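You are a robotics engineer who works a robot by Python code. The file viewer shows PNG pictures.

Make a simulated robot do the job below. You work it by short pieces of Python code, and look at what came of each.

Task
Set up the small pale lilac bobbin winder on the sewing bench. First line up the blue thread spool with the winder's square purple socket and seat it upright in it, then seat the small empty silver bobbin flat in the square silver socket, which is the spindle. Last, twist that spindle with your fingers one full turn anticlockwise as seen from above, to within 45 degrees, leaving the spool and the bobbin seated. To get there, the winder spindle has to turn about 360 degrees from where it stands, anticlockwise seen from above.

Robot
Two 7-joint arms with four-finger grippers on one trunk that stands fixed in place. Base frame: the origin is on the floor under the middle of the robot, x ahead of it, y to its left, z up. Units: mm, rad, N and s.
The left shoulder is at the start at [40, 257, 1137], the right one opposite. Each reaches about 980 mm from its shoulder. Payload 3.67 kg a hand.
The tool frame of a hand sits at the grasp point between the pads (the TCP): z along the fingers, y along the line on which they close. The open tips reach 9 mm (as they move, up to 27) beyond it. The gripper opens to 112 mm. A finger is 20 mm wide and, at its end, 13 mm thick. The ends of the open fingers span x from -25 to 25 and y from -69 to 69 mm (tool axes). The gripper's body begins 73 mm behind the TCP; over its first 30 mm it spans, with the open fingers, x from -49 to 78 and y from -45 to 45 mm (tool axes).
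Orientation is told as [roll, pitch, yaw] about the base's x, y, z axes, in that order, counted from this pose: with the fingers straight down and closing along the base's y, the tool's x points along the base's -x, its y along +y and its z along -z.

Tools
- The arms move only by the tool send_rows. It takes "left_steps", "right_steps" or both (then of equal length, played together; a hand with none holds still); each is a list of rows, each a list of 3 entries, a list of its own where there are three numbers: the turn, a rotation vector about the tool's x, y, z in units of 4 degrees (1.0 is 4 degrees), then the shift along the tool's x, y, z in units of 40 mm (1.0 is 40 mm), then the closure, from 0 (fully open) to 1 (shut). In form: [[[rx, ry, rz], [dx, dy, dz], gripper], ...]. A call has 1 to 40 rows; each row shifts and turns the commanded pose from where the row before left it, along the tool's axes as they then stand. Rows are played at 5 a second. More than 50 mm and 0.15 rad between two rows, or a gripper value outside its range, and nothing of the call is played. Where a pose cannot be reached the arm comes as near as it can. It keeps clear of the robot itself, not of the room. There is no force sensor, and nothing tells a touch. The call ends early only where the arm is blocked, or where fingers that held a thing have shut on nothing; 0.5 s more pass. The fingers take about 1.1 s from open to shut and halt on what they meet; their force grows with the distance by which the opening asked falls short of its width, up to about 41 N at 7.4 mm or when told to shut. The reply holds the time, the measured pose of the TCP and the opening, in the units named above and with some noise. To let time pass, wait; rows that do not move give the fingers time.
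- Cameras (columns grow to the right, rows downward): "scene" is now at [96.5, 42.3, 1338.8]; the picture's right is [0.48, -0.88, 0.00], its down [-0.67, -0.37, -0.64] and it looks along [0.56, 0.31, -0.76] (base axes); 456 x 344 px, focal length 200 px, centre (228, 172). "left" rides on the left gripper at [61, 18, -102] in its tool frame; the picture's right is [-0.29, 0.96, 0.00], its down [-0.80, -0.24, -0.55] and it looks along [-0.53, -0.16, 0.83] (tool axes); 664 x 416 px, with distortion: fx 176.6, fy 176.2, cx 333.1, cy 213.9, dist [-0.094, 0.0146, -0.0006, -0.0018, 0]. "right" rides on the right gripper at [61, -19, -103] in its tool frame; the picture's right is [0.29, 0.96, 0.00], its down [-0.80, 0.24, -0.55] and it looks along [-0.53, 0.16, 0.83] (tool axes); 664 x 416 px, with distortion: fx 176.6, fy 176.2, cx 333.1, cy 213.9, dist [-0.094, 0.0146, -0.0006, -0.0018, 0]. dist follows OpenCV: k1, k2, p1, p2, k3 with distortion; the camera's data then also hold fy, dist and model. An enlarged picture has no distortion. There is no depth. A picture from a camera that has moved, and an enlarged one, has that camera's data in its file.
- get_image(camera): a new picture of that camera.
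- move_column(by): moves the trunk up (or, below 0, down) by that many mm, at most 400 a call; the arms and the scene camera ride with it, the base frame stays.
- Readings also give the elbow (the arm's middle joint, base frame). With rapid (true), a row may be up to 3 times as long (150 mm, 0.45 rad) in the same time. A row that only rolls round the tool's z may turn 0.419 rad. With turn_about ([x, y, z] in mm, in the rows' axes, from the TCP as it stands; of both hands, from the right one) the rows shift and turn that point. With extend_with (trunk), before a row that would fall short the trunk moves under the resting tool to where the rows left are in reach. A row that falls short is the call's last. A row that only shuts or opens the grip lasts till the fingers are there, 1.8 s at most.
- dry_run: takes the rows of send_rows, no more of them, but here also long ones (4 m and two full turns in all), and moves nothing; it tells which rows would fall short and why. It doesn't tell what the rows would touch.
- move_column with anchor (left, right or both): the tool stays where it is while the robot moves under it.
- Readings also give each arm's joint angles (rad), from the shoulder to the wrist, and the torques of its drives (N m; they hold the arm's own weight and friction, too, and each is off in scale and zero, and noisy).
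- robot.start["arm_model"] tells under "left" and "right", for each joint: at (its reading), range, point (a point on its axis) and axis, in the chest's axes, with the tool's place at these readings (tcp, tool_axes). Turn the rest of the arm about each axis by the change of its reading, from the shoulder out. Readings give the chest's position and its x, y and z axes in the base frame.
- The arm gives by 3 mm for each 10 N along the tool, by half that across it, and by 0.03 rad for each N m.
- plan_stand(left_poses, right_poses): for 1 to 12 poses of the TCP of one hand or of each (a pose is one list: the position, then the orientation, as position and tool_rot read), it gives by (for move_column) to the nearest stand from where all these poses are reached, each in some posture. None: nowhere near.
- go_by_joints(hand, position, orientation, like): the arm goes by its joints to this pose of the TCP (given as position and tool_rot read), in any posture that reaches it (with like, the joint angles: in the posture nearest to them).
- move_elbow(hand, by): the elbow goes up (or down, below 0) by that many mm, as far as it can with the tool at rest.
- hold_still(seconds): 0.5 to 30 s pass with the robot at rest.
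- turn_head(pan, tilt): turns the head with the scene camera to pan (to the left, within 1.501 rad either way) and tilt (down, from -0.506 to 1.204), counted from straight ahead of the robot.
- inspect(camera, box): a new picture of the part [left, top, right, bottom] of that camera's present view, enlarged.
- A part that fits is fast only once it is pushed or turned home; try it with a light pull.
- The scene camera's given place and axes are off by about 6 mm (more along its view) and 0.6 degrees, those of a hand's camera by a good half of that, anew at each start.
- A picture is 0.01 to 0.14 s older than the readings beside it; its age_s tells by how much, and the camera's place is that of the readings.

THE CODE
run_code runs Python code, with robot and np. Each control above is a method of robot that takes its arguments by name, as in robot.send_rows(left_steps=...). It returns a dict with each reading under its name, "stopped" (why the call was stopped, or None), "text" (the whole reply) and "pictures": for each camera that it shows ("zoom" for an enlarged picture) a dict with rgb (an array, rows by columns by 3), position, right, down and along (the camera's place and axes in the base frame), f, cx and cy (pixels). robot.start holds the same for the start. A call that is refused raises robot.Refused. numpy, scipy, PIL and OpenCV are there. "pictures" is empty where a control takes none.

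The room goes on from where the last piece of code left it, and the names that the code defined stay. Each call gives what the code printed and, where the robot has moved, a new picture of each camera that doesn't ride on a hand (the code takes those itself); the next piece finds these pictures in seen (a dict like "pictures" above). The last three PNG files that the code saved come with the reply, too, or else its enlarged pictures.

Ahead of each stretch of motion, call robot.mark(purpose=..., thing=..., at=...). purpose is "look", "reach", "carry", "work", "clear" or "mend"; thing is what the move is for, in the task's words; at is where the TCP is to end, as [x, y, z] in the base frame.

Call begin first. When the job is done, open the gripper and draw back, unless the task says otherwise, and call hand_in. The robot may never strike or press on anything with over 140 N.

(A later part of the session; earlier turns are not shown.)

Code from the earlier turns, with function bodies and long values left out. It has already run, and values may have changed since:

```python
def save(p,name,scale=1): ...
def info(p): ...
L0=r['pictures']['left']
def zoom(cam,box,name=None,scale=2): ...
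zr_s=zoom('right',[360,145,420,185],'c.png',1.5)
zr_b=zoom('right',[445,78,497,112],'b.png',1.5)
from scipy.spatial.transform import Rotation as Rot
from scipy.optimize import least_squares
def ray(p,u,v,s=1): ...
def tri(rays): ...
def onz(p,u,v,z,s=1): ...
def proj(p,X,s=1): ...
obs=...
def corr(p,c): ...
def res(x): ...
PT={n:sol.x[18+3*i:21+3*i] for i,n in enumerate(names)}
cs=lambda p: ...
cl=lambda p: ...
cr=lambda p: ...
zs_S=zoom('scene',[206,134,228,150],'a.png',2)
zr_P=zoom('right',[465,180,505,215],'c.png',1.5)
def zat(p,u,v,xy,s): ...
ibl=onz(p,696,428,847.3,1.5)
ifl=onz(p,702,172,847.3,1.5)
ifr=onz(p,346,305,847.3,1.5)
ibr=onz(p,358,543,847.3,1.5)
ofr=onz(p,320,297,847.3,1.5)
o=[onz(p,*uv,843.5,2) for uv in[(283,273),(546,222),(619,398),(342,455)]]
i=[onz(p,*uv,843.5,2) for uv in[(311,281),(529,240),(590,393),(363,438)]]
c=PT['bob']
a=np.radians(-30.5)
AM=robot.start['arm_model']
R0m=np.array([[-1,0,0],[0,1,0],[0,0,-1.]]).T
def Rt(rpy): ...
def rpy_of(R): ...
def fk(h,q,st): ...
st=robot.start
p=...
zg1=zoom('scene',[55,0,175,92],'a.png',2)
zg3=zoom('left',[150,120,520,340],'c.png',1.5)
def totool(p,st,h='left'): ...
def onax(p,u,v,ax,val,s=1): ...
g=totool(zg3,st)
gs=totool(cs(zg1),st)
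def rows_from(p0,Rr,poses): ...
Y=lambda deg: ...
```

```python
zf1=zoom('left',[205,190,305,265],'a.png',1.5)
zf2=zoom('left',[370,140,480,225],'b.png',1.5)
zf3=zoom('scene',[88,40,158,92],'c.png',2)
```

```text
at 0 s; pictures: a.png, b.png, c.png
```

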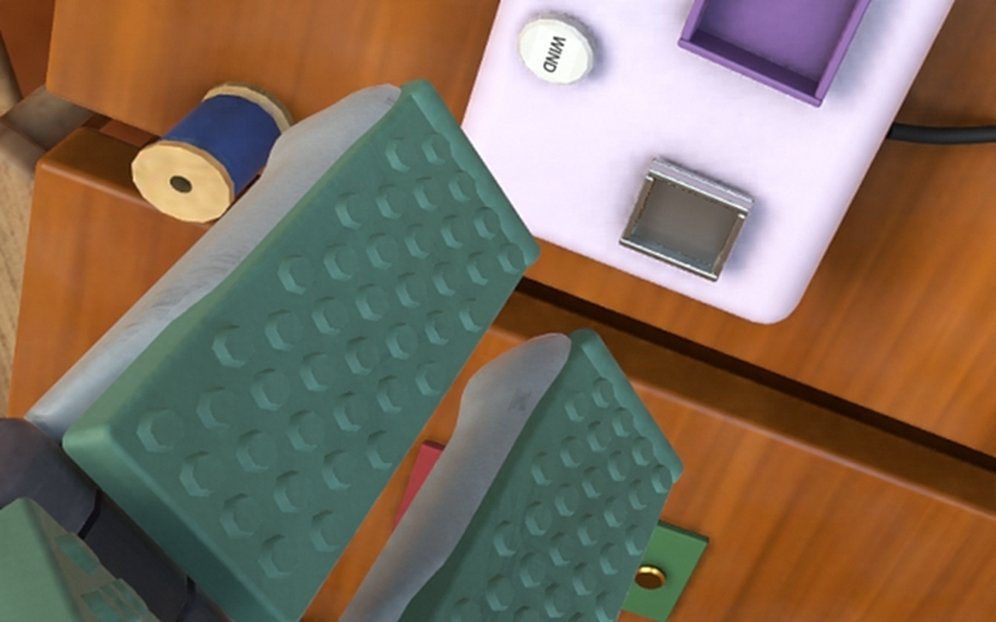

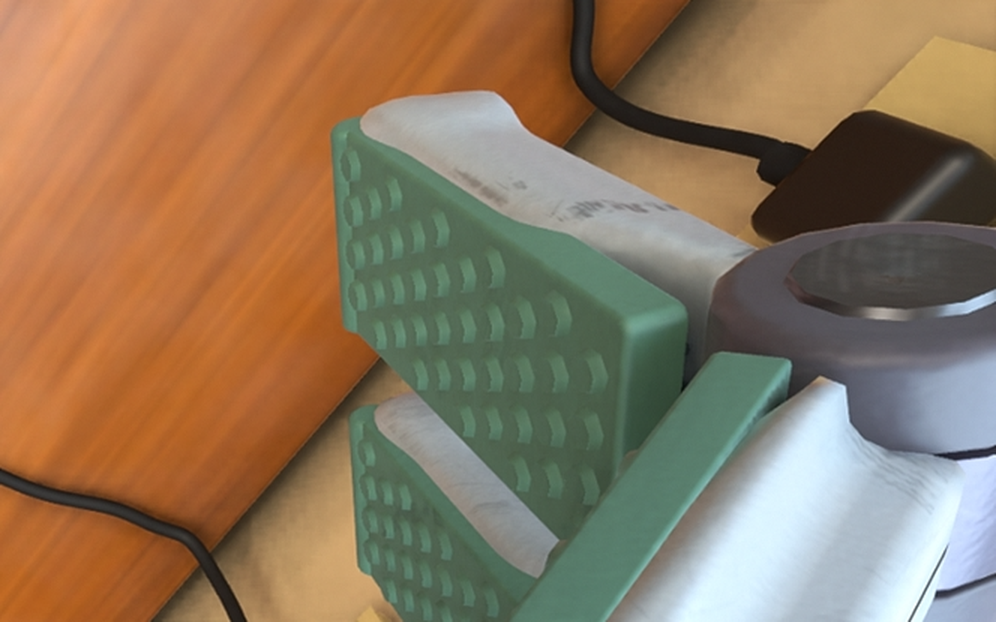

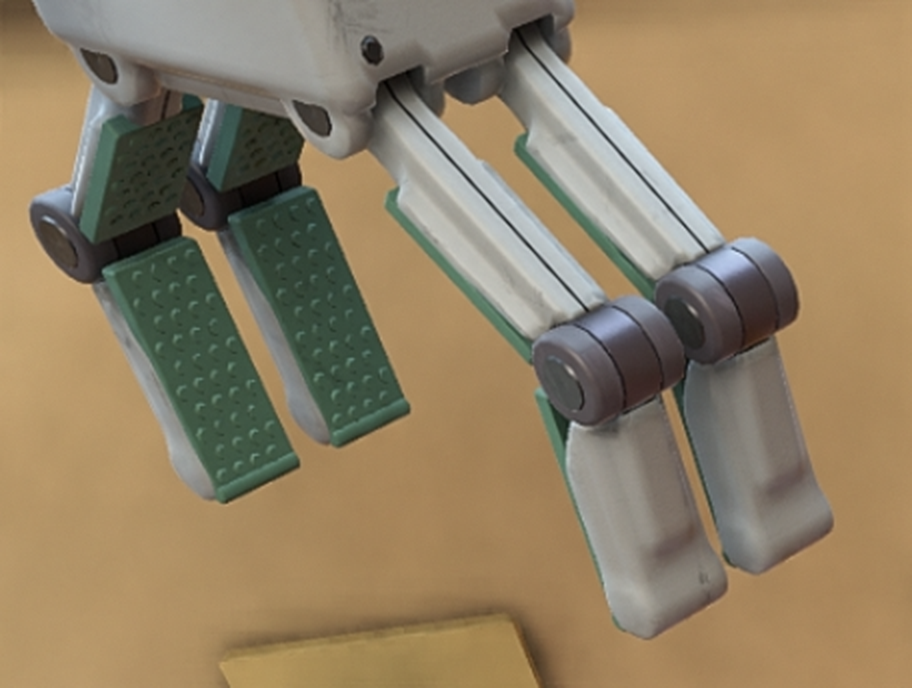

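```python
zf4=zoom('right',[190,130,300,220],'a.png',1.5)
zf5=zoom('right',[360,185,460,260],'b.png',1.5)
zf6=zoom('scene',[258,90,344,154],'c.png',2)
rs=[robot.get_image(camera='left') for i in range(6)]
for r in rs: print({k:r.get(k) for k in('time_s','left_position','left_tool_rot','right_position','right_tool_rot')},r['pictures']['left']['position'],r['pictures']['left']['along']*100)
```

```text
{'time_s': None, 'left_position': None, 'left_tool_rot': None, 'right_position': None, 'right_tool_rot': None} [ 369.5  563.3 1199.5] [ 52.94 -16.08 -83.31]
{'time_s': None, 'left_position': None, 'left_tool_rot': None, 'right_position': None, 'right_tool_rot': None} [ 369.5  563.3 1199.5] [ 52.94 -16.08 -83.31]
{'time_s': None, 'left_position': None, 'left_tool_rot': None, 'right_position': None, 'right_tool_rot': None} [ 369.5  563.3 1199.5] [ 52.94 -16.08 -83.31]
{'time_s': None, 'left_position': None, 'left_tool_rot': None, 'right_position': None, 'right_tool_rot': None} [ 369.5  563.3 1199.5] [ 52.94 -16.08 -83.31]
{'time_s': None, 'left_position': None, 'left_tool_rot': None, 'right_position': None, 'right_tool_rot': None} [ 369.5  563.3 1199.5] [ 52.94 -16.08 -83.31]
{'time_s': None, 'left_position': None, 'left_tool_rot': None, 'right_position': None, 'right_tool_rot': None} [ 369.5  563.3 1199.5] [ 52.94 -16.08 -83.31]
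at 0 s; pictures: a.png, b.png, c.png
```

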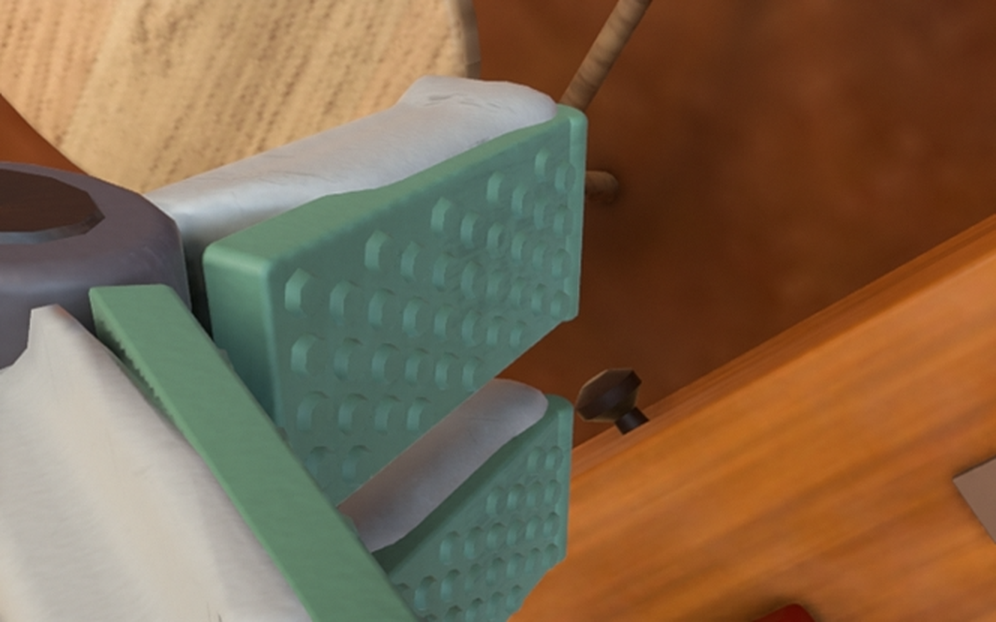

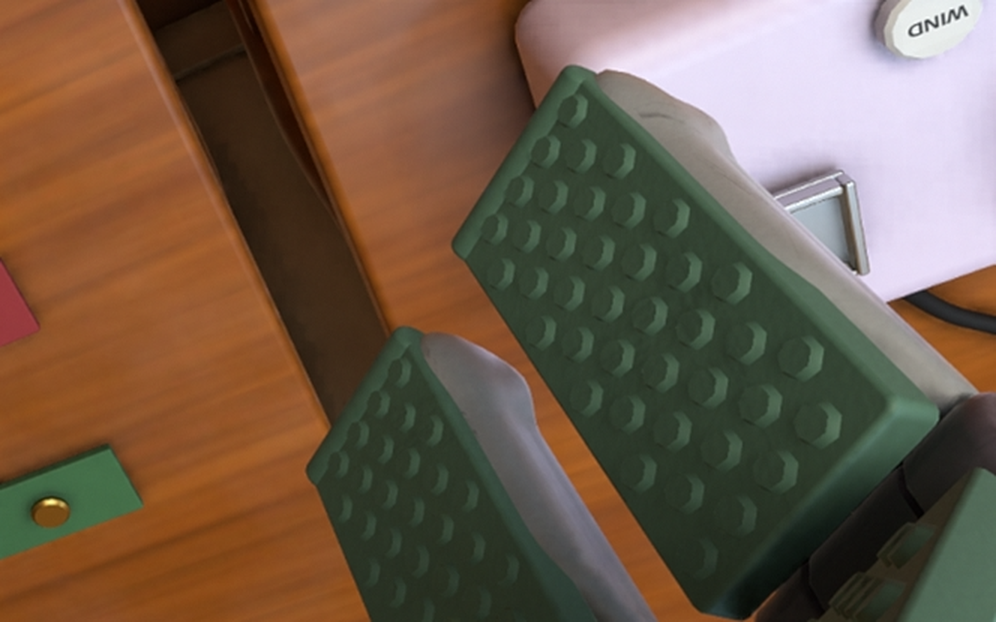

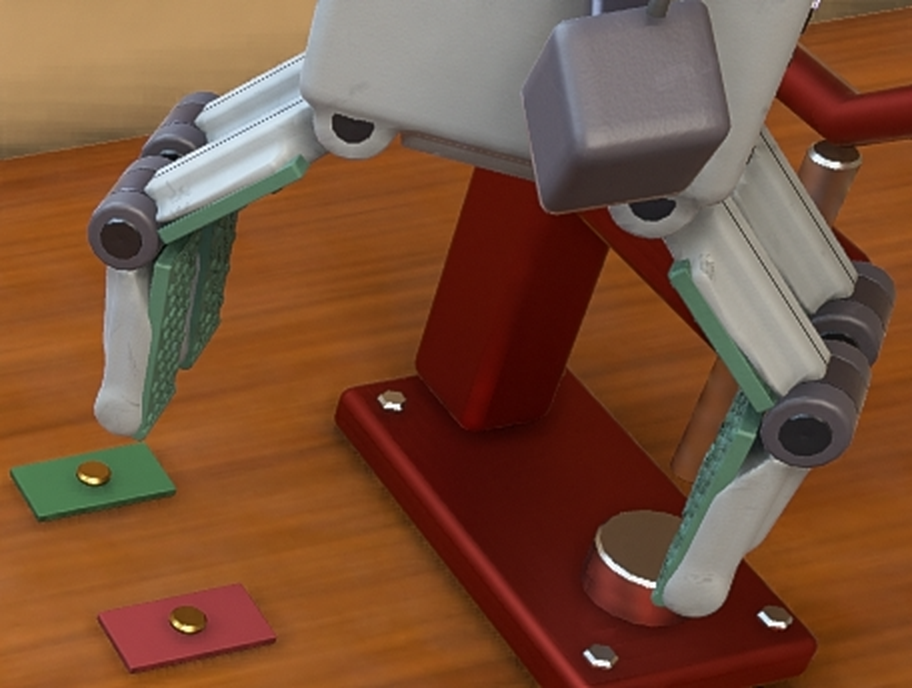

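```python
def corr2(p,c):
    A=np.array([p['right'],p['down'],p['along']]).T
    B=A@Rot.from_rotvec(c[3:]).as_matrix()
    q=dict(p);q['position']=p['position']+A@c[:3]
    q['right'],q['down'],q['along']=B.T
    return q
def W(st,h,x): return np.array(st[h+'_position'])+Rt(st[h+'_tool_rot'])@np.array(x,float)
xs=[24.8,5.2,-5.2,-24.8]
known=[]
for cam,p,h,y,s,uvs in [('l',zf1,'left',-56,1.5,[(428,81),(541,250),(595,329),(684,467)]),('l',zf2,'left',56,1.5,[(331,129),(343,326),(349,414),(357,566)]),
 ('s',zf3,'left',56,2,[(223,503),(300,465),(339,447),(410,411)]),('r',zf4,'right',-56,1.5,[(587,114),(578,316),(573,404),(566,558)]),('r',zf5,'right',56,1.5,[(565,66),(451,246),(397,327),(305,471)]),
 ('s',zf6,'right',56,2,[(143,439)]),('s',zf6,'right',-56,2,[(653,601)])]:
    for x,uv in zip(xs,uvs): known.append((cam,p,uv[0],uv[1],s,W(robot.start,h,[x,y,8.5])))
obs.pop('led',None)
def BA(verbose=True):
    global CC,PT
    names=list(obs)
    def e1(c,p,u,v,s,X,C):
        q=corr2(p,C[c]);o,d=ray(q,u,v,s);w=X-o;e=w-d*(w@d)
        return e
    def res(x):
        C={'s':x[0:6],'l':x[6:12],'r':x[12:18]};out=[]
        for k,(sp,sr) in {'s':(4,.007),'l':(2.5,.004),'r':(2.5,.004)}.items():
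            out+=list(C[k][:3]/sp)+list(C[k][3:]/sr)
        for i,n in enumerate(names):
            for o in obs[n]: out+=list(e1(*o,x[18+3*i:21+3*i],C)/0.5)
        for o in known: out+=list(e1(*o,C)/0.5)
        return np.array(out)
    x0=np.concatenate([np.zeros(18)]+[tri([ray(*o[1:]) for o in obs[n]])[0] for n in names])
    sol=least_squares(res,x0,x_scale='jac')
    CC={'s':sol.x[0:6],'l':sol.x[6:12],'r':sol.x[12:18]}
    PT={n:sol.x[18+3*i:21+3*i] for i,n in enumerate(names)}
    if verbose:
        print('cost',sol.cost);print(sol.x[:18].reshape(3,6)*[1,1,1,57,57,57])
        for n in names:print(n,PT[n],np.array([np.linalg.norm(e1(*o,PT[n],CC)) for o in obs[n]]))
        print(np.array([np.linalg.norm(e1(*o,CC)) for o in known]))
        for a in 'PS':
            c=[PT[a+'_'+k] for k in('bl','br','fr','fl')]
            print(a,np.mean(c,0),np.array([ (np.linalg.norm(c[i]-c[i-1]),np.degrees(np.arctan2(*(c[i]-c[i-1])[[1,0]]))) for i in range(4)]).T)
BA()
cs=lambda p:corr2(p,CC['s']);cl=lambda p:corr2(p,CC['l']);cr=lambda p:corr2(p,CC['r'])
for a,b in [((670,435),(100,67)),((165,516),(315,119)),((858,170),(55,242)),((115,355),(563,386))]:
    print(tri([ray(totool(cl(zg3),st),*a,1.5),ray(totool(cs(zf3),st),*b,2)]))
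for uv in [(352,124),(653,204),(119,237),(804,436)]: print(onax(totool(cs(zf6),st,'right'),*uv,0,28,2))
```

```text
cost 14.4879615441926
[[ 2.26  4.35 -4.26 -0.04 -0.66  0.2 ]
 [ 2.5  -2.81  1.21 -0.1   0.12 -0.19]
 [ 0.01  1.47  2.92  0.08 -0.14 -0.18]]
P_bl [507.76 446.25 842.11] [0.46 0.5  0.05]
P_br [538.21 416.48 841.1 ] [0.61 0.32 0.47]
P_fr [507.46 385.84 841.04] [0.19 0.29 0.15]
P_fl [476.98 415.66 841.88] [0.12 0.23 0.22]
S_bl [567.71 378.84 838.14] [0.23 0.16 0.16]
S_br [590.76 356.39 837.25] [0.37 0.37]
S_fr [567.42 333.43 837.55] [0.24 0.24]
S_fl [545.08 356.01 838.17] [0.66 0.83 0.18]
wind [501.83 347.02 836.43] [0.12 0.16 0.19]
spool [515.51 197.96 821.45] [0.07 0.13 0.19]
bob [352.18 292.08 791.42] [0.2  0.14 0.09]
cloth [348.04 344.09 781.06] [0.09 0.06 0.06]
[0.2  0.08 0.13 0.16 0.08 0.09 0.2  0.05 0.07 0.18 0.17 0.02 0.26 0.05
 0.33 0.03 0.17 0.18 0.11 0.22 0.59 0.28]
P [507.6  416.06 841.53] [[  43.4    42.6    43.41   42.65]
 [  44.83  -44.36 -135.1   135.63]]
S [567.74 356.17 837.78] [[  32.15   32.2    32.74   31.77]
 [  45.26  -44.24 -135.48  134.7 ]]
(array([ 25.42,  28.45, -76.42]), array([0.23, 0.23]))
(array([ 25.75, -28.75, -76.61]), array([0.4, 0.4]))
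(array([ 26.57,  68.57, -40.55]), array([0.32, 0.32]))
(array([ 25.83, -69.66, -39.96]), array([0.19, 0.19]))
[ 28.    27.6  -78.86]
[ 28.   -28.34 -78.29]
[ 28.    68.77 -41.92]
[ 28.   -68.48 -40.89]
at 0 s; pictures: none, as the robot has not moved
```

```python
import cv2
def rayd(p,u,v,s=1):
    K=np.array([[p['f'],0,p['cx']],[0,p['fy'],p['cy']],[0,0,1]])
    xy=cv2.undistortPointsIter(np.array([[[u/s,v/s]]],float),K,np.array(p['dist']),None,None,(3,100,1e-8))[0,0]
    d=p['right']*xy[0]+p['down']*xy[1]+p['along'];return p['position'],d/np.linalg.norm(d)
S0=robot.start['pictures']['scene']
print('ball',tri([ray(cs(S0),389,93),rayd(cl(L0),165,533,1.5)]))
print('press base',onz(cs(S0),312,140,790))
print('machine corners',onz(cs(S0),110,160,790),onz(cs(S0),106,200,790))
from scipy.interpolate import CubicSpline
cmd={'left':dict(p=np.array(st['left_position']),yaw=0.,g=0.),'right':dict(p=np.array(st['right_position']),yaw=0.,g=0.)}
G=lambda gap:1-gap/112
def ease(t): return t*t*(3-2*t)
def bez(P,t):
    P=[np.array(p,float) for p in P]
    while len(P)>1:P=[a*(1-t)+b*t for a,b in zip(P,P[1:])]
    return P[0]
def path(h,ctrl,yaw=None,g=None,n=10,yw=(0,1),gw=(0,1)):
    c=cmd[h];yaw=c['yaw'] if yaw is None else yaw;g=c['g'] if g is None else g
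    T=np.linspace(0,1,400);Q=np.array([bez([c['p']]+list(ctrl),t) for t in T]);L=np.r_[0,np.cumsum(np.linalg.norm(np.diff(Q,axis=0),axis=1))]
    out=[]
    for i in range(1,n+1):
        t=i/n;s=ease(t)*L[-1]
        p=np.array([np.interp(s,L,Q[:,k]) for k in range(3)]) if L[-1]>1e-6 else Q[-1]
        a=ease(np.clip((t-yw[0])/(yw[1]-yw[0]),0,1));b=np.clip((t-gw[0])/(gw[1]-gw[0]),0,1)
        out.append((p,c['yaw']+(yaw-c['yaw'])*a,c['g']+(g-c['g'])*b))
    return out
def mkrows(h,P): return rows_from(cmd[h]['p'],Y(cmd[h]['yaw']),[(p,Y(y),g) for p,y,g in P])
def go(left=None,right=None,dry=False):
    global st
    kw={}
    if left:kw['left_steps']=mkrows('left',left)
    if right:kw['right_steps']=mkrows('right',right)
    if dry:
        print(robot.dry_run(**kw)['text'],{k:(max(np.linalg.norm(r[1])*40 for r in v),max(np.linalg.norm(r[0])*4 for r in v)) for k,v in kw.items()});return
    r=robot.send_rows(**kw);st=r
    for h,P in(('left',left),('right',right)):
        if P:cmd[h]=dict(p=np.array(P[-1][0]),yaw=P[-1][1],g=P[-1][2])
    print('stopped:',r['stopped']);print(r['text']);print('cmd',cmd['left'],np.radians(cmd['left']['yaw']))
    return r
PL=path('left',[[490,300,1060],[515.5,198,1000],[515.5,198,885]],yaw=-25,g=G(62),n=16,gw=(.3,.9))
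PR=path('right',[[470,-15,1055]],n=7);PR+=[PR[-1]]*9
go(PL,PR,dry=True)
```

```text
ball (array([ 678.65,  -77.65, 1087.4 ]), array([0.6, 0.6]))
press base [808.57  47.31 790.  ]
machine corners [331.01 690.64 790.  ] [201.78 555.93 790.  ]
every row is in reach {'left_steps': (np.float64(42.15248846957014), np.float64(2.3315429687500013)), 'right_steps': (np.float64(21.331926680141144), np.float64(0.0))}
at 0 s; pictures: scene
```

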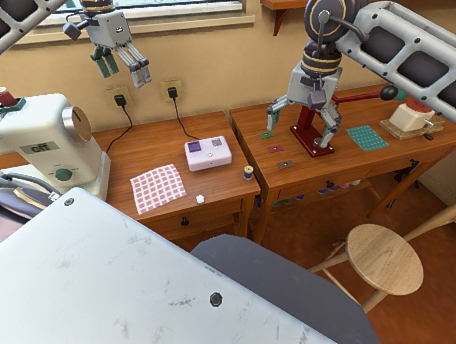

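```python
zm=zoom('scene',[0,75,180,211],'a.png',2)
zm2=zoom('right',[560,40,664,180],'b.png',1.5)
zm3=zoom('left',[270,0,500,90],'c.png',1.5)
```

```text
at 0 s; pictures: a.png, b.png, c.png
```

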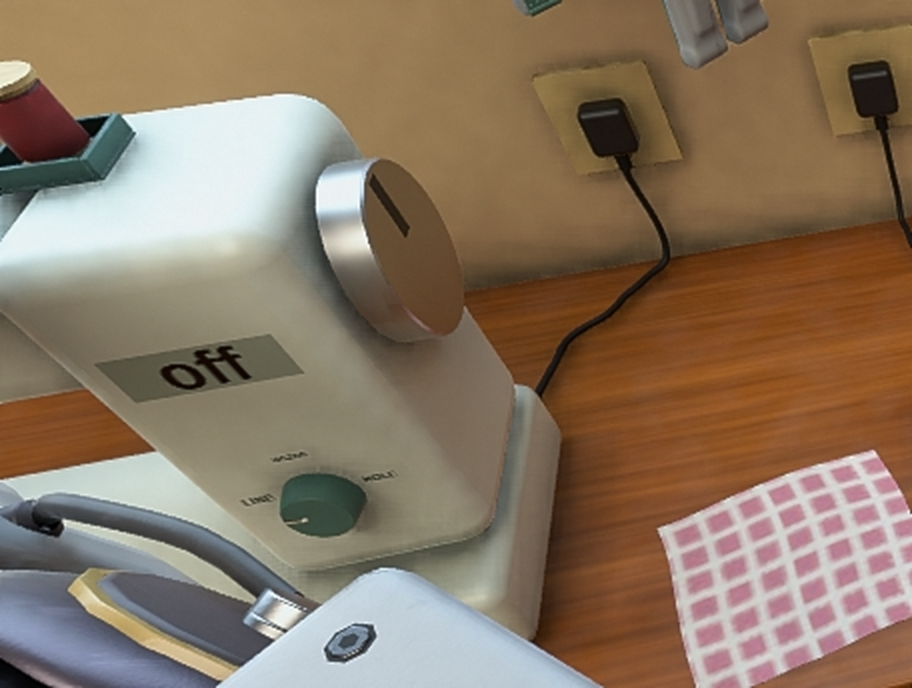

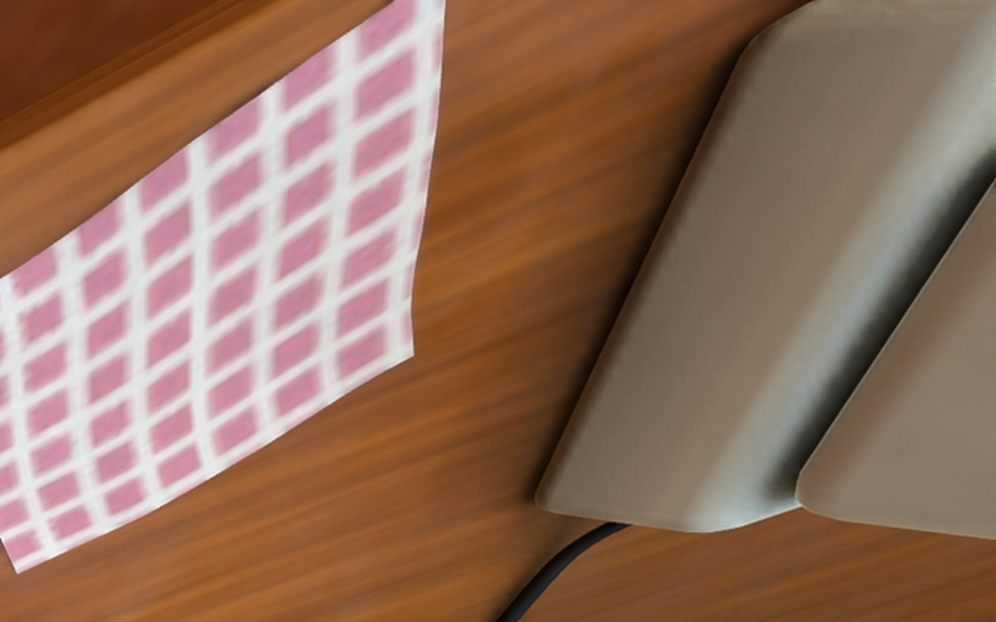

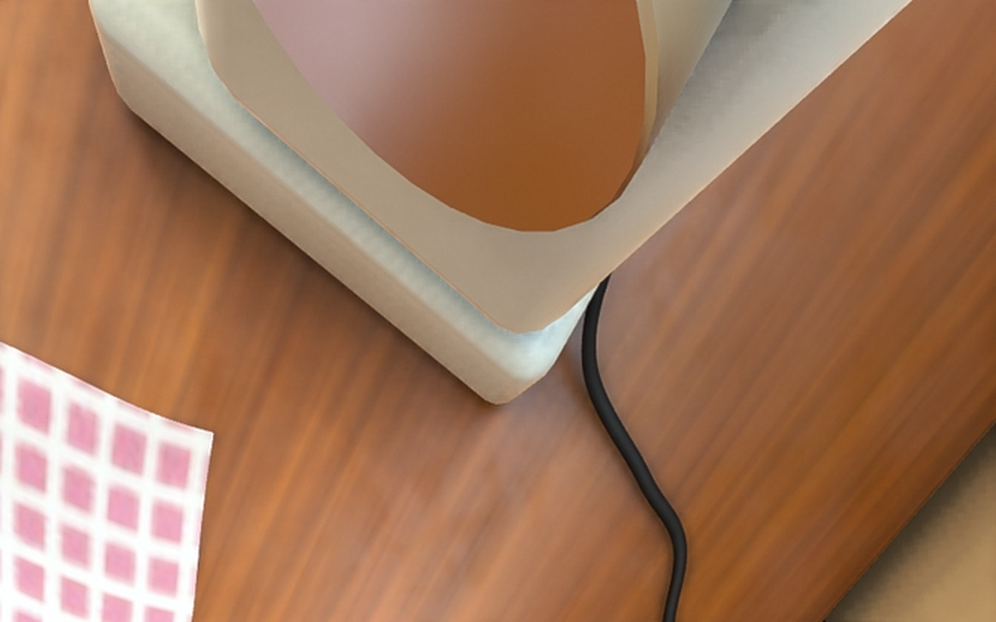

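```python
X,e=tri([ray(cl(zm3),525,332,1.5),ray(cr(zm2),798,495,1.5),ray(cs(zm),515,385,2)]);print('col back-right foot',X,e)
fr=onz(cs(zm),488,530,X[2],2);fl=onz(cs(zm),295,570,X[2],2);print(fr,fl)
print('top',zat(cs(zm),245,225,fr,2),zat(cs(zm),305,92,X,2))
zt=zat(cs(zm),245,225,fr,2)[0]
print('spool on machine',onz(cs(zm),60,150,zt,2))
```

```text
col back-right foot [319.32 681.26 848.84] [1.55 3.21 1.98]
[226.28 588.4  848.84] [150.01 664.9  848.84]
top (np.float64(1070.1646862302402), np.float64(3.6164534972378273)) (np.float64(1068.1376857410087), np.float64(2.4603666547076704))
spool on machine [ 222.99  731.86 1070.16]
at 0 s; pictures: none, as the robot has not moved
```

```python
robot.mark(purpose='reach',thing='blue thread spool',at=[515.5,198,822])
r=robot.move_column(by=200,anchor='left');st=r
print(r['stopped'],r['text'])
for h in('left','right'):cmd[h]['p']=np.array(r[h+'_position'])
PL=path('left',[[470,400,980],[515.5,198,950],[515.5,198,880]],yaw=-25,g=G(62),n=16,gw=(.3,.9))
go(PL,dry=True);print(np.array([p[0] for p in PL]))
```

```text
None time_s: 7.5
left_position: [430.1, 543.4, 1095.9]
left_tool_rot: [-0.001, 0.003, -0.001]
left_finger_gap: 112.2
left_joint angles: [-0.192, 1.164, 0.412, 1.937, 1.251, -1.887, 0.192]
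left_joint torques: [7.32, 21.72, 15.71, 6.29, -0.3, -0.09, -0.21]
left_elbow: [46.3, 584.9, 1206.0]
right_position: [502.0, 79.1, 1242.7]
right_tool_rot: [-0.003, 0.003, 0.001]
right_finger_gap: 112.0
right_joint angles: [1.593, 0.194, -1.29, 1.564, -1.552, 1.855, -1.766]
right_joint torques: [22.53, 1.65, 11.23, 0.43, -0.01, -0.13, 0.08]
right_elbow: [390.1, -294.7, 1351.4]
trunk travel left (down, up): [-457.0, 57.0]
chest position: [5.5, 3.8, 1336.2]
chest axes: [[1.0, 0.0, -0.004], [0.0, 1.0, -0.0023], [0.004, 0.0023, 1.0]]
head pan, tilt: [0.503, 0.866]
every row is in reach {'left_steps': (np.float64(39.59851120731039), np.float64(2.3315429687500013))}
[[ 431.11  539.76 1092.99]
 [ 433.98  529.34 1084.94]
 [ 438.48  512.77 1072.96]
 [ 444.36  490.68 1058.29]
 [ 451.37  463.83 1042.1 ]
 [ 459.22  433.13 1025.29]
 [ 467.61  399.67 1008.53]
 [ 476.23  364.66  992.17]
 [ 484.77  329.39  976.32]
 [ 492.92  295.24  960.88]
 [ 500.36  263.68  945.56]
 [ 506.72  236.32  929.96]
 [ 511.6   215.15  913.74]
 [ 514.5   202.43  897.48]
 [ 515.43  198.32  884.75]
 [ 515.5   198.    880.  ]]
at 8 s; pictures: scene
```

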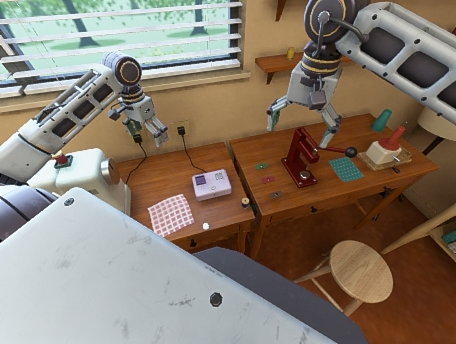

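```python
robot.mark(purpose='reach',thing='blue thread spool',at=[515.5,198,822])
go(PL)
def projd(p,X):
    q=np.array(X,float)-p['position'];q=np.array([q@p['right'],q@p['down'],q@p['along']])
    K=np.array([[p['f'],0,p['cx']],[0,p.get('fy',p['f']),p['cy']],[0,0,1]])
    return cv2.projectPoints(q[None],np.zeros(3),np.zeros(3),K,np.array(p.get('dist',np.zeros(5))))[0][0,0]
def look(cam,X,half,name=None,scale=None):
    p=robot.get_image(camera=cam)['pictures'][cam];H,Wd=p['rgb'].shape[:2]
    u,v=projd(corr2(p,CC[cam[0]]),X);hh=half*H/Wd
    box=[int(max(0,u-half)),int(max(0,v-hh)),int(min(Wd,u+half)),int(min(H,v+hh))]
    return zoom(cam,box,name,scale or (2 if cam=='scene' else 1.5))
st1=st
a1=look('left',[515.5,198,825],90,'a.png')
b1=look('left',[537,386,838],50,'b.png')
c1=look('scene',[515.5,198,835],30,'c.png')
```

```text
stopped: None
time_s: 11.9
left_position: [515.2, 198.5, 881.7]
left_tool_rot: [0.001, -0.003, -0.435]
left_finger_gap: 63.7
left_joint angles: [0.487, 0.642, -0.773, 1.77, 0.787, -1.672, 0.3]
left_joint torques: [12.74, 3.4, 12.13, 8.87, -0.43, -0.04, -0.14]
left_elbow: [199.2, 451.1, 1089.4]
right_position: [502.2, 78.7, 1243.2]
right_tool_rot: [-0.003, 0.003, 0.001]
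right_finger_gap: 112.0
right_joint angles: [1.595, 0.19, -1.29, 1.564, -1.552, 1.855, -1.763]
right_joint torques: [21.87, 1.53, 11.03, 1.11, -0.1, -0.22, 0.12]
right_elbow: [390.9, -292.8, 1354.8]
left joints allow a turn about the tool's z of: [3.491, -3.316]
trunk travel left (down, up): [-457.0, 57.0]
chest position: [6.5, 1.8, 1336.2]
chest axes: [[1.0, 0.0, -0.0046], [0.0, 1.0, -0.0012], [0.0046, 0.0012, 1.0]]
head pan, tilt: [0.503, 0.866]
cmd {'p': array([515.5, 198. , 880. ]), 'yaw': np.float64(-25.0), 'g': np.float64(0.4464285714285714)} -0.4363323129985824
at 12 s; pictures: scene, a.png, b.png, c.png
```

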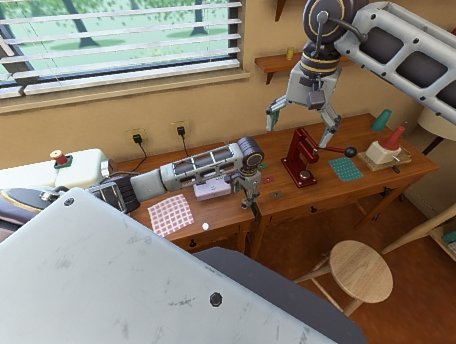

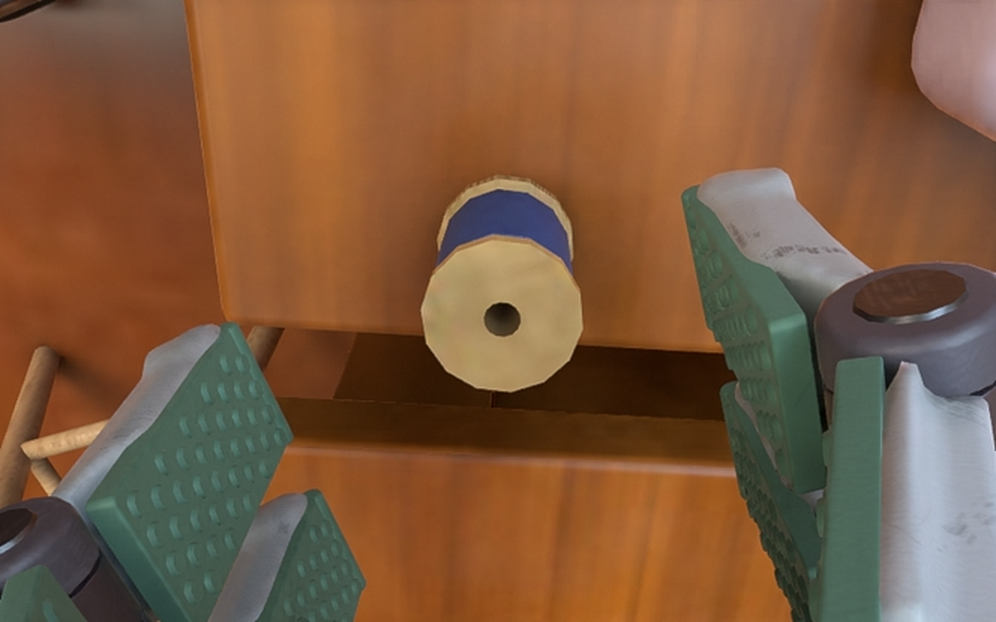

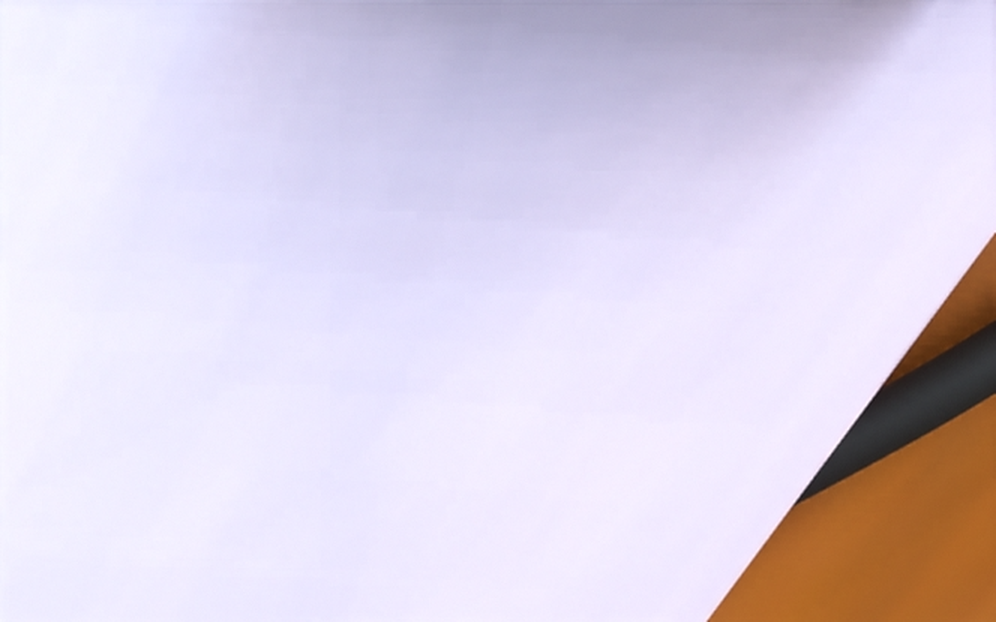

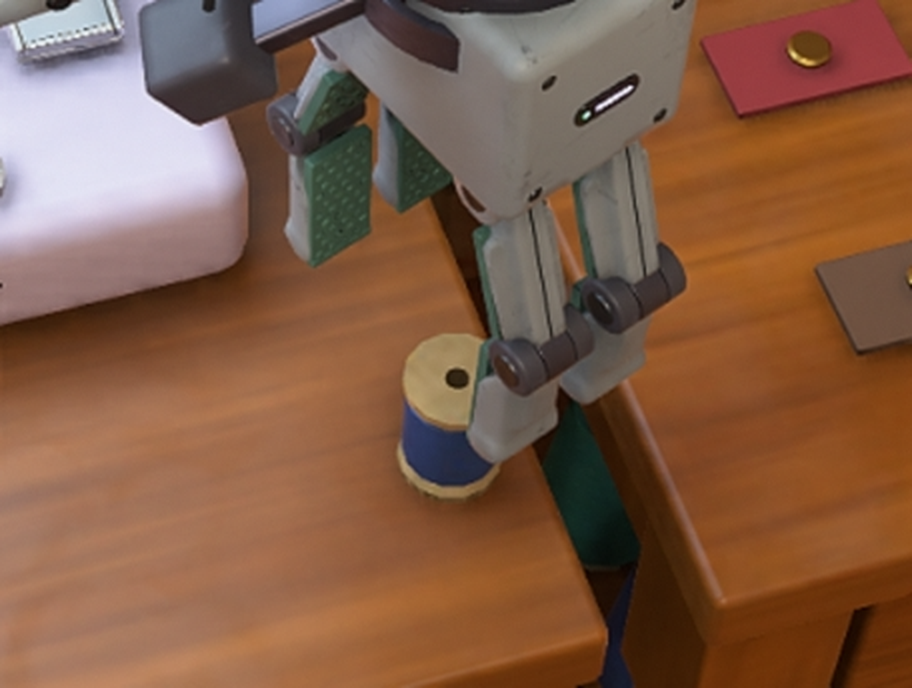

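```python
b1=zoom('left',[470,90,610,250],'a.png',1.5)
d1=look('left',PT['bob'],30,'b.png')
L1=robot.get_image(camera='left')['pictures']['left'];save(L1,'c.png',1.5)
print(proj(cl(a1),PT['spool'],1.5),proj(cs(c1),PT['spool'],2),proj(cl(d1),PT['bob'],1.5))
for k in PT:print(k,proj(cl(b1),PT[k],1.5))
```

```text
Traceback (most recent call last):
  File "code18", line 3, in <module>
    d1=look('left',PT['bob'],30,'b.png')
  File "code17", line 12, in look
    return zoom(cam,box,name,scale or (2 if cam=='scene' else 1.5))
  File "code2", line 3, in zoom
    p=robot.inspect(camera=cam,box=box)['pictures']['zoom']
      ~~~~~~~~~~~~~^^^^^^^^^^^^^^^^^^^^
Refused: -111 is not a number from 0 to 416
at 12 s; pictures: a.png
```

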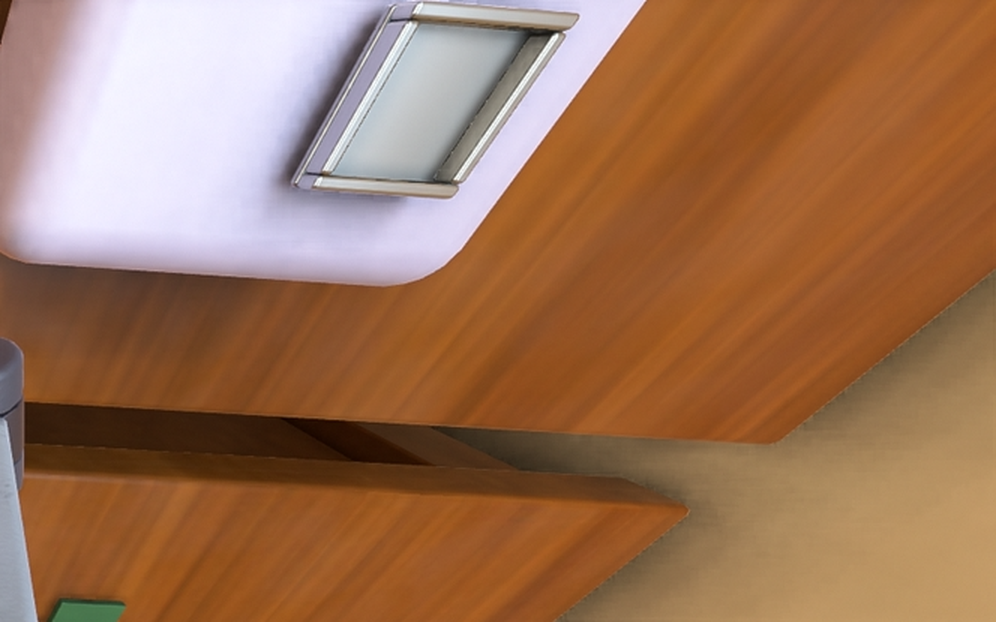

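```python
print(proj(cl(a1),PT['spool'],1.5),proj(cs(c1),PT['spool'],2))
for k in PT:
    if k[0]=='S':print(k,proj(cl(b1),PT[k],1.5))
obs['spool']+=[('l',a1,502,319,1.5),('s',c1,456,378,2)]
obs['S_fl']+=[('l',b1,416,2,1.5)];obs['S_bl']+=[('l',b1,582,14,1.5)];obs['S_br']+=[('l',b1,455,197,1.5)];obs['S_fr']+=[('l',b1,313,188,1.5)]
BA()
g=totool(cl(a1),st1)
for uv,x in[((234,323),24.8),((293,438),5.2),((317,489),-5.2),((366,583),-24.8),((681,193),24.8),((707,325),5.2),((720,388),-5.2)]:print(onax(g,*uv,0,x,1.5))
print(onz(cl(a1),502,319,PT['spool'][2],1.5))
```

```text
[501.69 315.93] [459.4  378.21]
S_bl [578.73  11.4 ]
S_br [448.41 194.53]
S_fr [310.   183.24]
S_fl [418.59  -0.95]
cost 17.165554348211252
[[ 0.91  5.22 -4.53  0.07 -0.51  0.17]
 [ 2.62 -3.11  1.23 -0.21  0.07 -0.22]
 [ 0.08  1.36  2.91  0.02 -0.18 -0.16]]
P_bl [508.15 445.91 842.39] [0.4  0.46 0.08]
P_br [538.58 416.13 841.46] [0.63 0.35 0.45]
P_fr [507.81 385.51 841.38] [0.22 0.29 0.14]
P_fl [477.35 415.34 842.15] [0.12 0.21 0.23]
S_bl [568.06 378.48 838.6 ] [0.27 0.16 0.2  0.04]
S_br [591.08 356.14 838.07] [0.41 0.51 0.34]
S_fr [567.97 333.07 838.11] [0.08 0.43 0.35]
S_fl [545.38 355.56 838.43] [0.53 0.95 0.23 0.45]
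wind [502.16 346.69 836.81] [0.13 0.14 0.17]
spool [515.74 197.8  822.15] [0.28 0.1  0.15 0.08 0.4 ]
bob [352.6  291.83 791.68] [0.11 0.08 0.06]
cloth [348.5  343.81 781.29] [0.17 0.09 0.15]
[0.17 0.09 0.13 0.2  0.02 0.02 0.25 0.09 0.14 0.16 0.2  0.03 0.29 0.05
 0.34 0.05 0.2  0.22 0.06 0.28 0.71 0.36]
P [507.97 415.72 841.85] [[  43.39   42.59   43.4    42.64]
 [  44.79  -44.39 -135.14  135.6 ]]
S [568.12 355.81 838.3 ] [[  32.24   32.08   32.66   31.89]
 [  45.29  -44.13 -135.05  135.13]]
[ 24.8  -31.04  21.07]
[  5.2  -30.95  21.37]
[ -5.2  -31.82  22.84]
[-24.8  -31.19  22.17]
[24.8  32.37 21.25]
[ 5.2  32.45 22.44]
[-5.2  32.52 22.46]
[515.81 197.75 822.15]
at 12 s; pictures: none, as the robot has not moved
```

```python
robot.mark(purpose='reach',thing='blue thread spool',at=[515.8,197.6,820])
P=path('left',[[515.8,197.6,820]],n=6)
P+=[(P[-1][0],P[-1][1],G(21))]
go(P);st2=st
a2=look('left',[515.5,198,808],90,'a.png')
c2=look('scene',[515.5,198,810],24,'b.png')
r2=look('right',[515.5,198,810],30,'c.png')
```

```text
stopped: None
time_s: 14.6
left_position: [517.1, 197.7, 823.0]
left_tool_rot: [0.004, 0.001, -0.435]
left_finger_gap: 28.1
left_joint angles: [0.452, 0.606, -0.815, 1.66, 0.726, -1.562, 0.267]
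left_joint torques: [12.11, 4.36, 10.96, 9.24, -0.33, 0.11, -0.24]
left_elbow: [191.6, 442.9, 1074.6]
right_position: [502.3, 78.6, 1243.2]
right_tool_rot: [-0.003, 0.003, 0.001]
right_finger_gap: 112.0
right_joint angles: [1.595, 0.19, -1.29, 1.562, -1.552, 1.855, -1.763]
right_joint torques: [21.58, 1.62, 10.82, 0.7, -0.11, -0.24, 0.11]
right_elbow: [390.9, -292.8, 1354.8]
left joints allow a turn about the tool's z of: [3.491, -3.316]
trunk travel left (down, up): [-457.0, 57.0]
chest position: [6.6, 1.6, 1336.2]
chest axes: [[1.0, 0.0, -0.0047], [0.0, 1.0, -0.0011], [0.0047, 0.0011, 1.0]]
head pan, tilt: [0.503, 0.866]
cmd {'p': array([515.8, 197.6, 820. ]), 'yaw': np.float64(-25.0), 'g': 0.8125} -0.4363323129985824
at 15 s; pictures: scene, a.png, b.png, c.png
```

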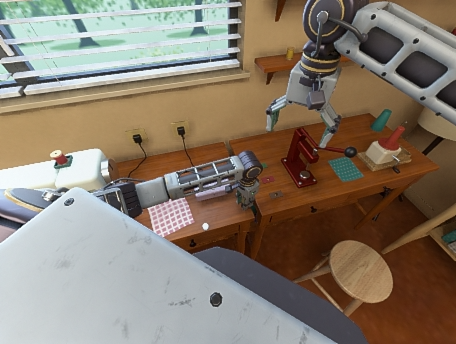

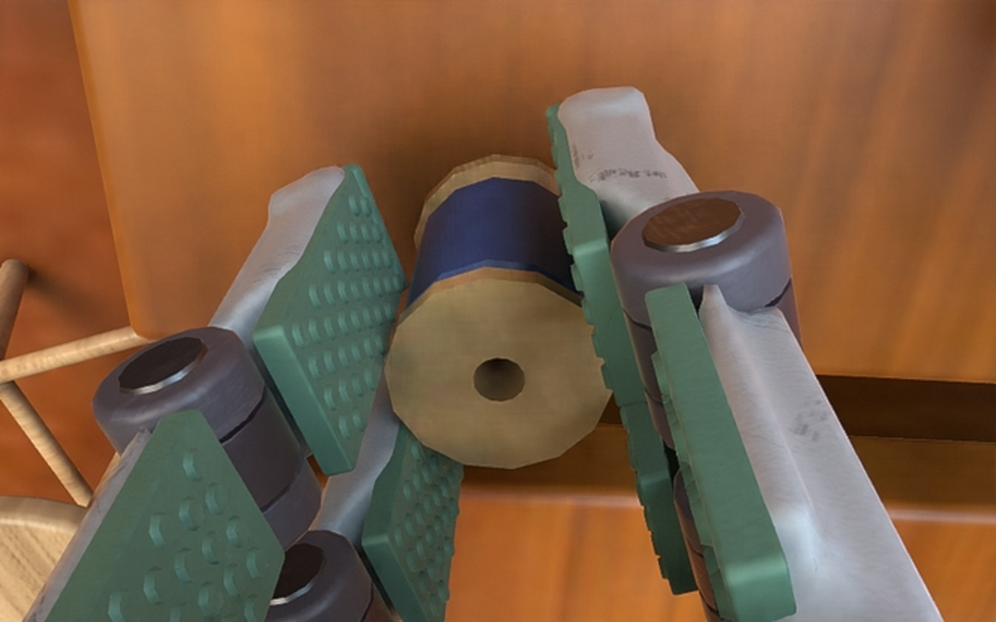

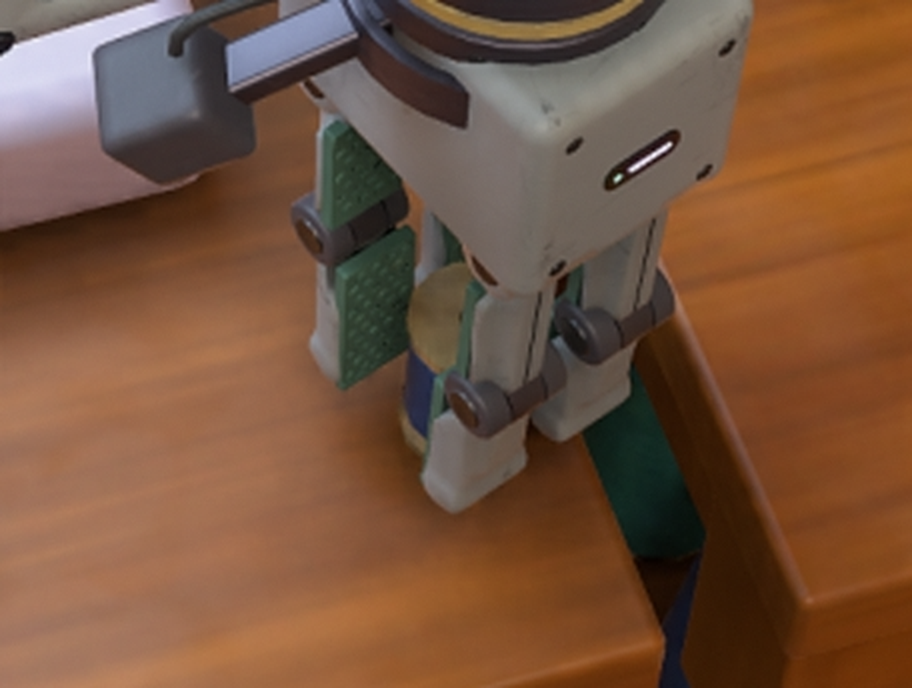

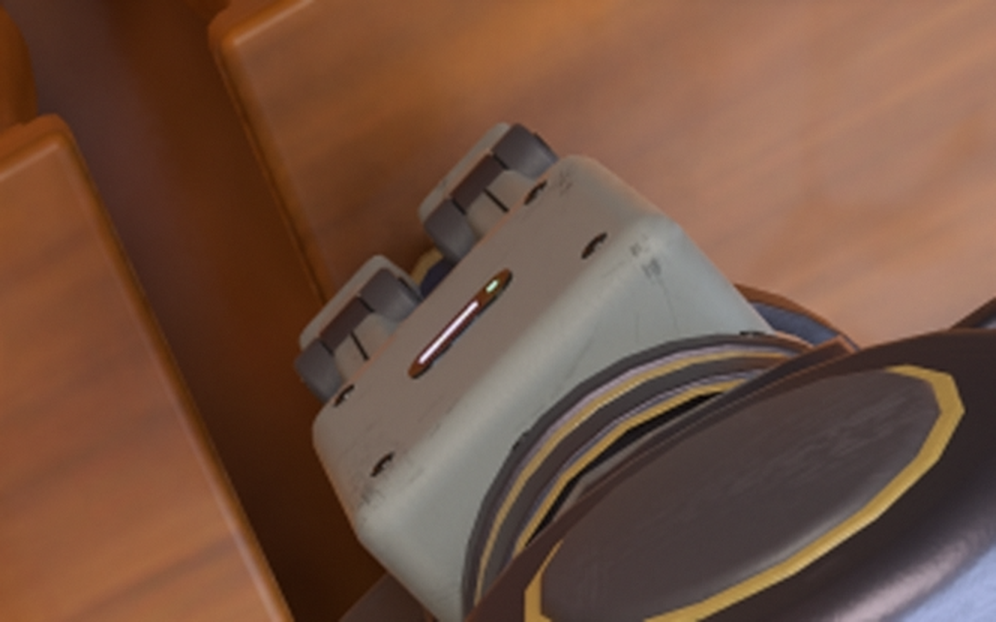

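```python
g=totool(cl(a2),st2)
for uv,x in[((358,166),24.8),((406,280),5.2),((545,110),24.8)]:print(onax(g,*uv,0,x,1.5))
print('knuckles',onax(g,162,362,0,26.2,1.5),onax(g,691,221,0,26.2,1.5))
print('tip scene',onax(totool(cs(c2),st2),343,390,0,24.8,2))
print('spool top in tool',onax(g,499,379,0,0,1.5),onz(cl(a2),499,379,822.1,1.5))
def ik_path(q,poses,s):
    q=np.array(q,float);p0,R0_,_=fk('left',q,s);off=np.array(s['left_position'])-p0;out=[]
    for p,yw,_ in poses:
        for it in range(6):
            pp,R,pts=fk('left',q,s);e=np.r_[(p-off-pp)/1000,Rot.from_matrix(Y(yw)@R.T).as_rotvec()]
            J=np.zeros((6,7))
            for j in range(7):
                d=q.copy();d[j]+=1e-5;p2,R2,_=fk('left',d,s);J[:,j]=np.r_[(p2-pp)/1000,Rot.from_matrix(R2@R.T).as_rotvec()]/1e-5
            q=q+np.linalg.pinv(J)@e
        out.append((q.copy(),fk('left',q,s)[2]))
    return out
mo=np.array([226,583]);eu=np.array([.707,.707]);ev=np.array([-.707,.707])
def dmach(X):
    a=(X[:2]-mo)@eu;b=(X[:2]-mo)@ev
    return np.linalg.norm([max(-a,0,a-140),max(-25-b,0),max(X[2]-1070,0)])
def armclear(pts): return min(dmach(pts[i]*(1-t)+pts[i+1]*t) for i in(2,3,4) for t in np.linspace(0,1,15))
Pc=np.mean([PT['P_'+k] for k in('bl','br','fr','fl')],0)
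P=path('left',[[515.8,197.6,935],[515,210,950],[Pc[0],Pc[1],965],[Pc[0],Pc[1],903]],yaw=-45,n=14,yw=(.2,.9))
for (p,yw,_),(q,pts) in zip(P,ik_path(st['left_joint angles'],P,st)):print(p,q,pts[3],round(armclear(pts)))
go(P,dry=True)
```

```text
[ 24.8  -14.89  25.95]
[  5.2  -15.07  27.37]
[24.8  12.59 26.65]
knuckles [ 26.2  -28.08 -21.7 ] [ 26.2   25.84 -21.47]
tip scene [24.8  15.53 28.5 ]
spool top in tool [ 0.   -1.15  1.51] [516.32 196.94 822.1 ]
[515.8  197.61 824.65] [ 0.45  0.61 -0.81  1.66  0.73 -1.57  0.27] [ 193.29  437.4  1075.64] 138
[515.79 197.77 837.67] [ 0.46  0.62 -0.8   1.69  0.75 -1.59  0.27] [ 194.51  440.08 1078.24] 135
[515.74 198.76 857.65] [ 0.47  0.63 -0.79  1.73  0.76 -1.63  0.28] [ 196.5   444.2  1082.41] 131
[515.57 202.87 882.86] [ 0.48  0.65 -0.77  1.77  0.79 -1.67  0.28] [ 198.83  450.77 1088.87] 124
[515.06 215.76 909.45] [ 0.5   0.69 -0.74  1.82  0.84 -1.71  0.25] [ 198.87  462.49 1098.58] 116
[514.11 241.27 929.21] [ 0.5   0.75 -0.7   1.86  0.89 -1.73  0.19] [ 192.93  480.45 1111.33] 107
[512.94 273.48 939.58] [ 0.48  0.82 -0.66  1.87  0.94 -1.72  0.1 ] [ 182.23  500.2  1125.4 ] 102
[511.75 307.15 943.54] [ 0.46  0.9  -0.63  1.87  0.99 -1.69  0.  ] [ 169.7   518.35 1139.7 ] 100
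[510.6  339.66 942.99] [ 0.44  0.96 -0.6   1.86  1.03 -1.65 -0.1 ] [ 157.34  533.45 1153.23] 100
[509.58 369.07 938.66] [ 0.41  1.02 -0.58  1.84  1.06 -1.61 -0.2 ] [ 146.55  544.84 1164.68] 100
[508.74 393.29 930.64] [ 0.38  1.05 -0.57  1.81  1.08 -1.57 -0.28] [ 138.29  552.23 1172.6 ] 99
[508.19 409.45 919.1 ] [ 0.37  1.07 -0.56  1.78  1.08 -1.53 -0.33] [ 133.26  555.4  1175.51] 95
[507.99 415.27 907.62] [ 0.35  1.07 -0.57  1.76  1.08 -1.51 -0.35] [ 131.6   554.98 1173.81] 90
[507.97 415.72 903.  ] [ 0.35  1.06 -0.57  1.75  1.07 -1.5  -0.36] [ 131.49  554.21 1172.35] 87
every row is in reach {'left_steps': (np.float64(33.92100442155807), np.float64(3.045499749254141))}
at 15 s; pictures: scene
```

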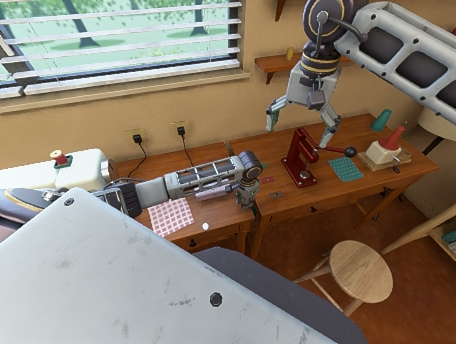

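```python
robot.mark(purpose='carry',thing='blue thread spool',at=[Pc[0],Pc[1],875])
P=path('left',[[515.8,197.6,925],[515,210,945],[Pc[0],Pc[1],955],[Pc[0],Pc[1],896]],yaw=-45,n=14,yw=(.2,.9))
go(P);st3=st
a3=look('left',Pc+[0,0,15],70,'a.png')
b3=look('left',PT['wind'],60,'b.png')
r3=look('right',Pc+[10,-20,15],36,'c.png')
for k in PT:
    if k[0] in 'PSw':print(k,proj(cl(a3),PT[k],1.5),proj(cl(b3),PT[k],1.5),proj(cr(r3),PT[k],1.5))
print(armclear(fk('left',st['left_joint angles'],st)[2]))
```

```text
stopped: None
time_s: 17.8
left_position: [507.4, 417.3, 897.4]
left_tool_rot: [-0.004, 0.002, -0.784]
left_finger_gap: 28.1
left_joint angles: [0.349, 1.052, -0.574, 1.742, 1.063, -1.494, -0.36]
left_joint torques: [11.14, 15.19, 15.46, 6.39, -0.46, -0.04, -0.37]
left_elbow: [129.7, 551.9, 1169.9]
right_position: [502.1, 78.6, 1243.3]
right_tool_rot: [-0.003, 0.003, 0.001]
right_finger_gap: 112.0
right_joint angles: [1.593, 0.194, -1.29, 1.566, -1.552, 1.855, -1.765]
right_joint torques: [22.22, 1.81, 10.65, 0.66, -0.13, -0.22, 0.18]
right_elbow: [392.8, -295.6, 1354.0]
left joints allow a turn about the tool's z of: [2.618, -4.363]
trunk travel left (down, up): [-457.0, 57.0]
chest position: [6.9, 3.0, 1335.3]
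chest axes: [[1.0, 0.0, -0.0044], [0.0, 1.0, -0.002], [0.0044, 0.002, 1.0]]
head pan, tilt: [0.503, 0.866]
cmd {'p': array([507.97, 415.72, 896.  ]), 'yaw': np.float64(-45.0), 'g': np.float64(0.8125)} -0.7853981633974483
P_bl [617.08  80.41] [ 905.01 -270.95] [658.01 335.76]
P_br [689.59 364.73] [989.66  60.97] [471.59 415.95]
P_fr [406.36 435.81] [659.01 143.95] [438.25 260.21]
P_fl [295.63 173.66] [ 529.73 -162.08] [631.65 172.44]
S_bl [711.97 605.29] [1015.79  341.81] [265.   477.54]
S_br [748.62 733.8 ] [1058.57  491.83] [137.09 533.95]
S_fr [575.78 768.78] [856.8  532.68] [103.23 426.36]
S_fl [528.27 645.93] [801.33 389.26] [233.71 367.86]
wind [277.99 580.87] [509.15 313.3 ] [298.87 182.9 ]
82.99022893113079
at 18 s; pictures: scene, a.png, b.png, c.png
```

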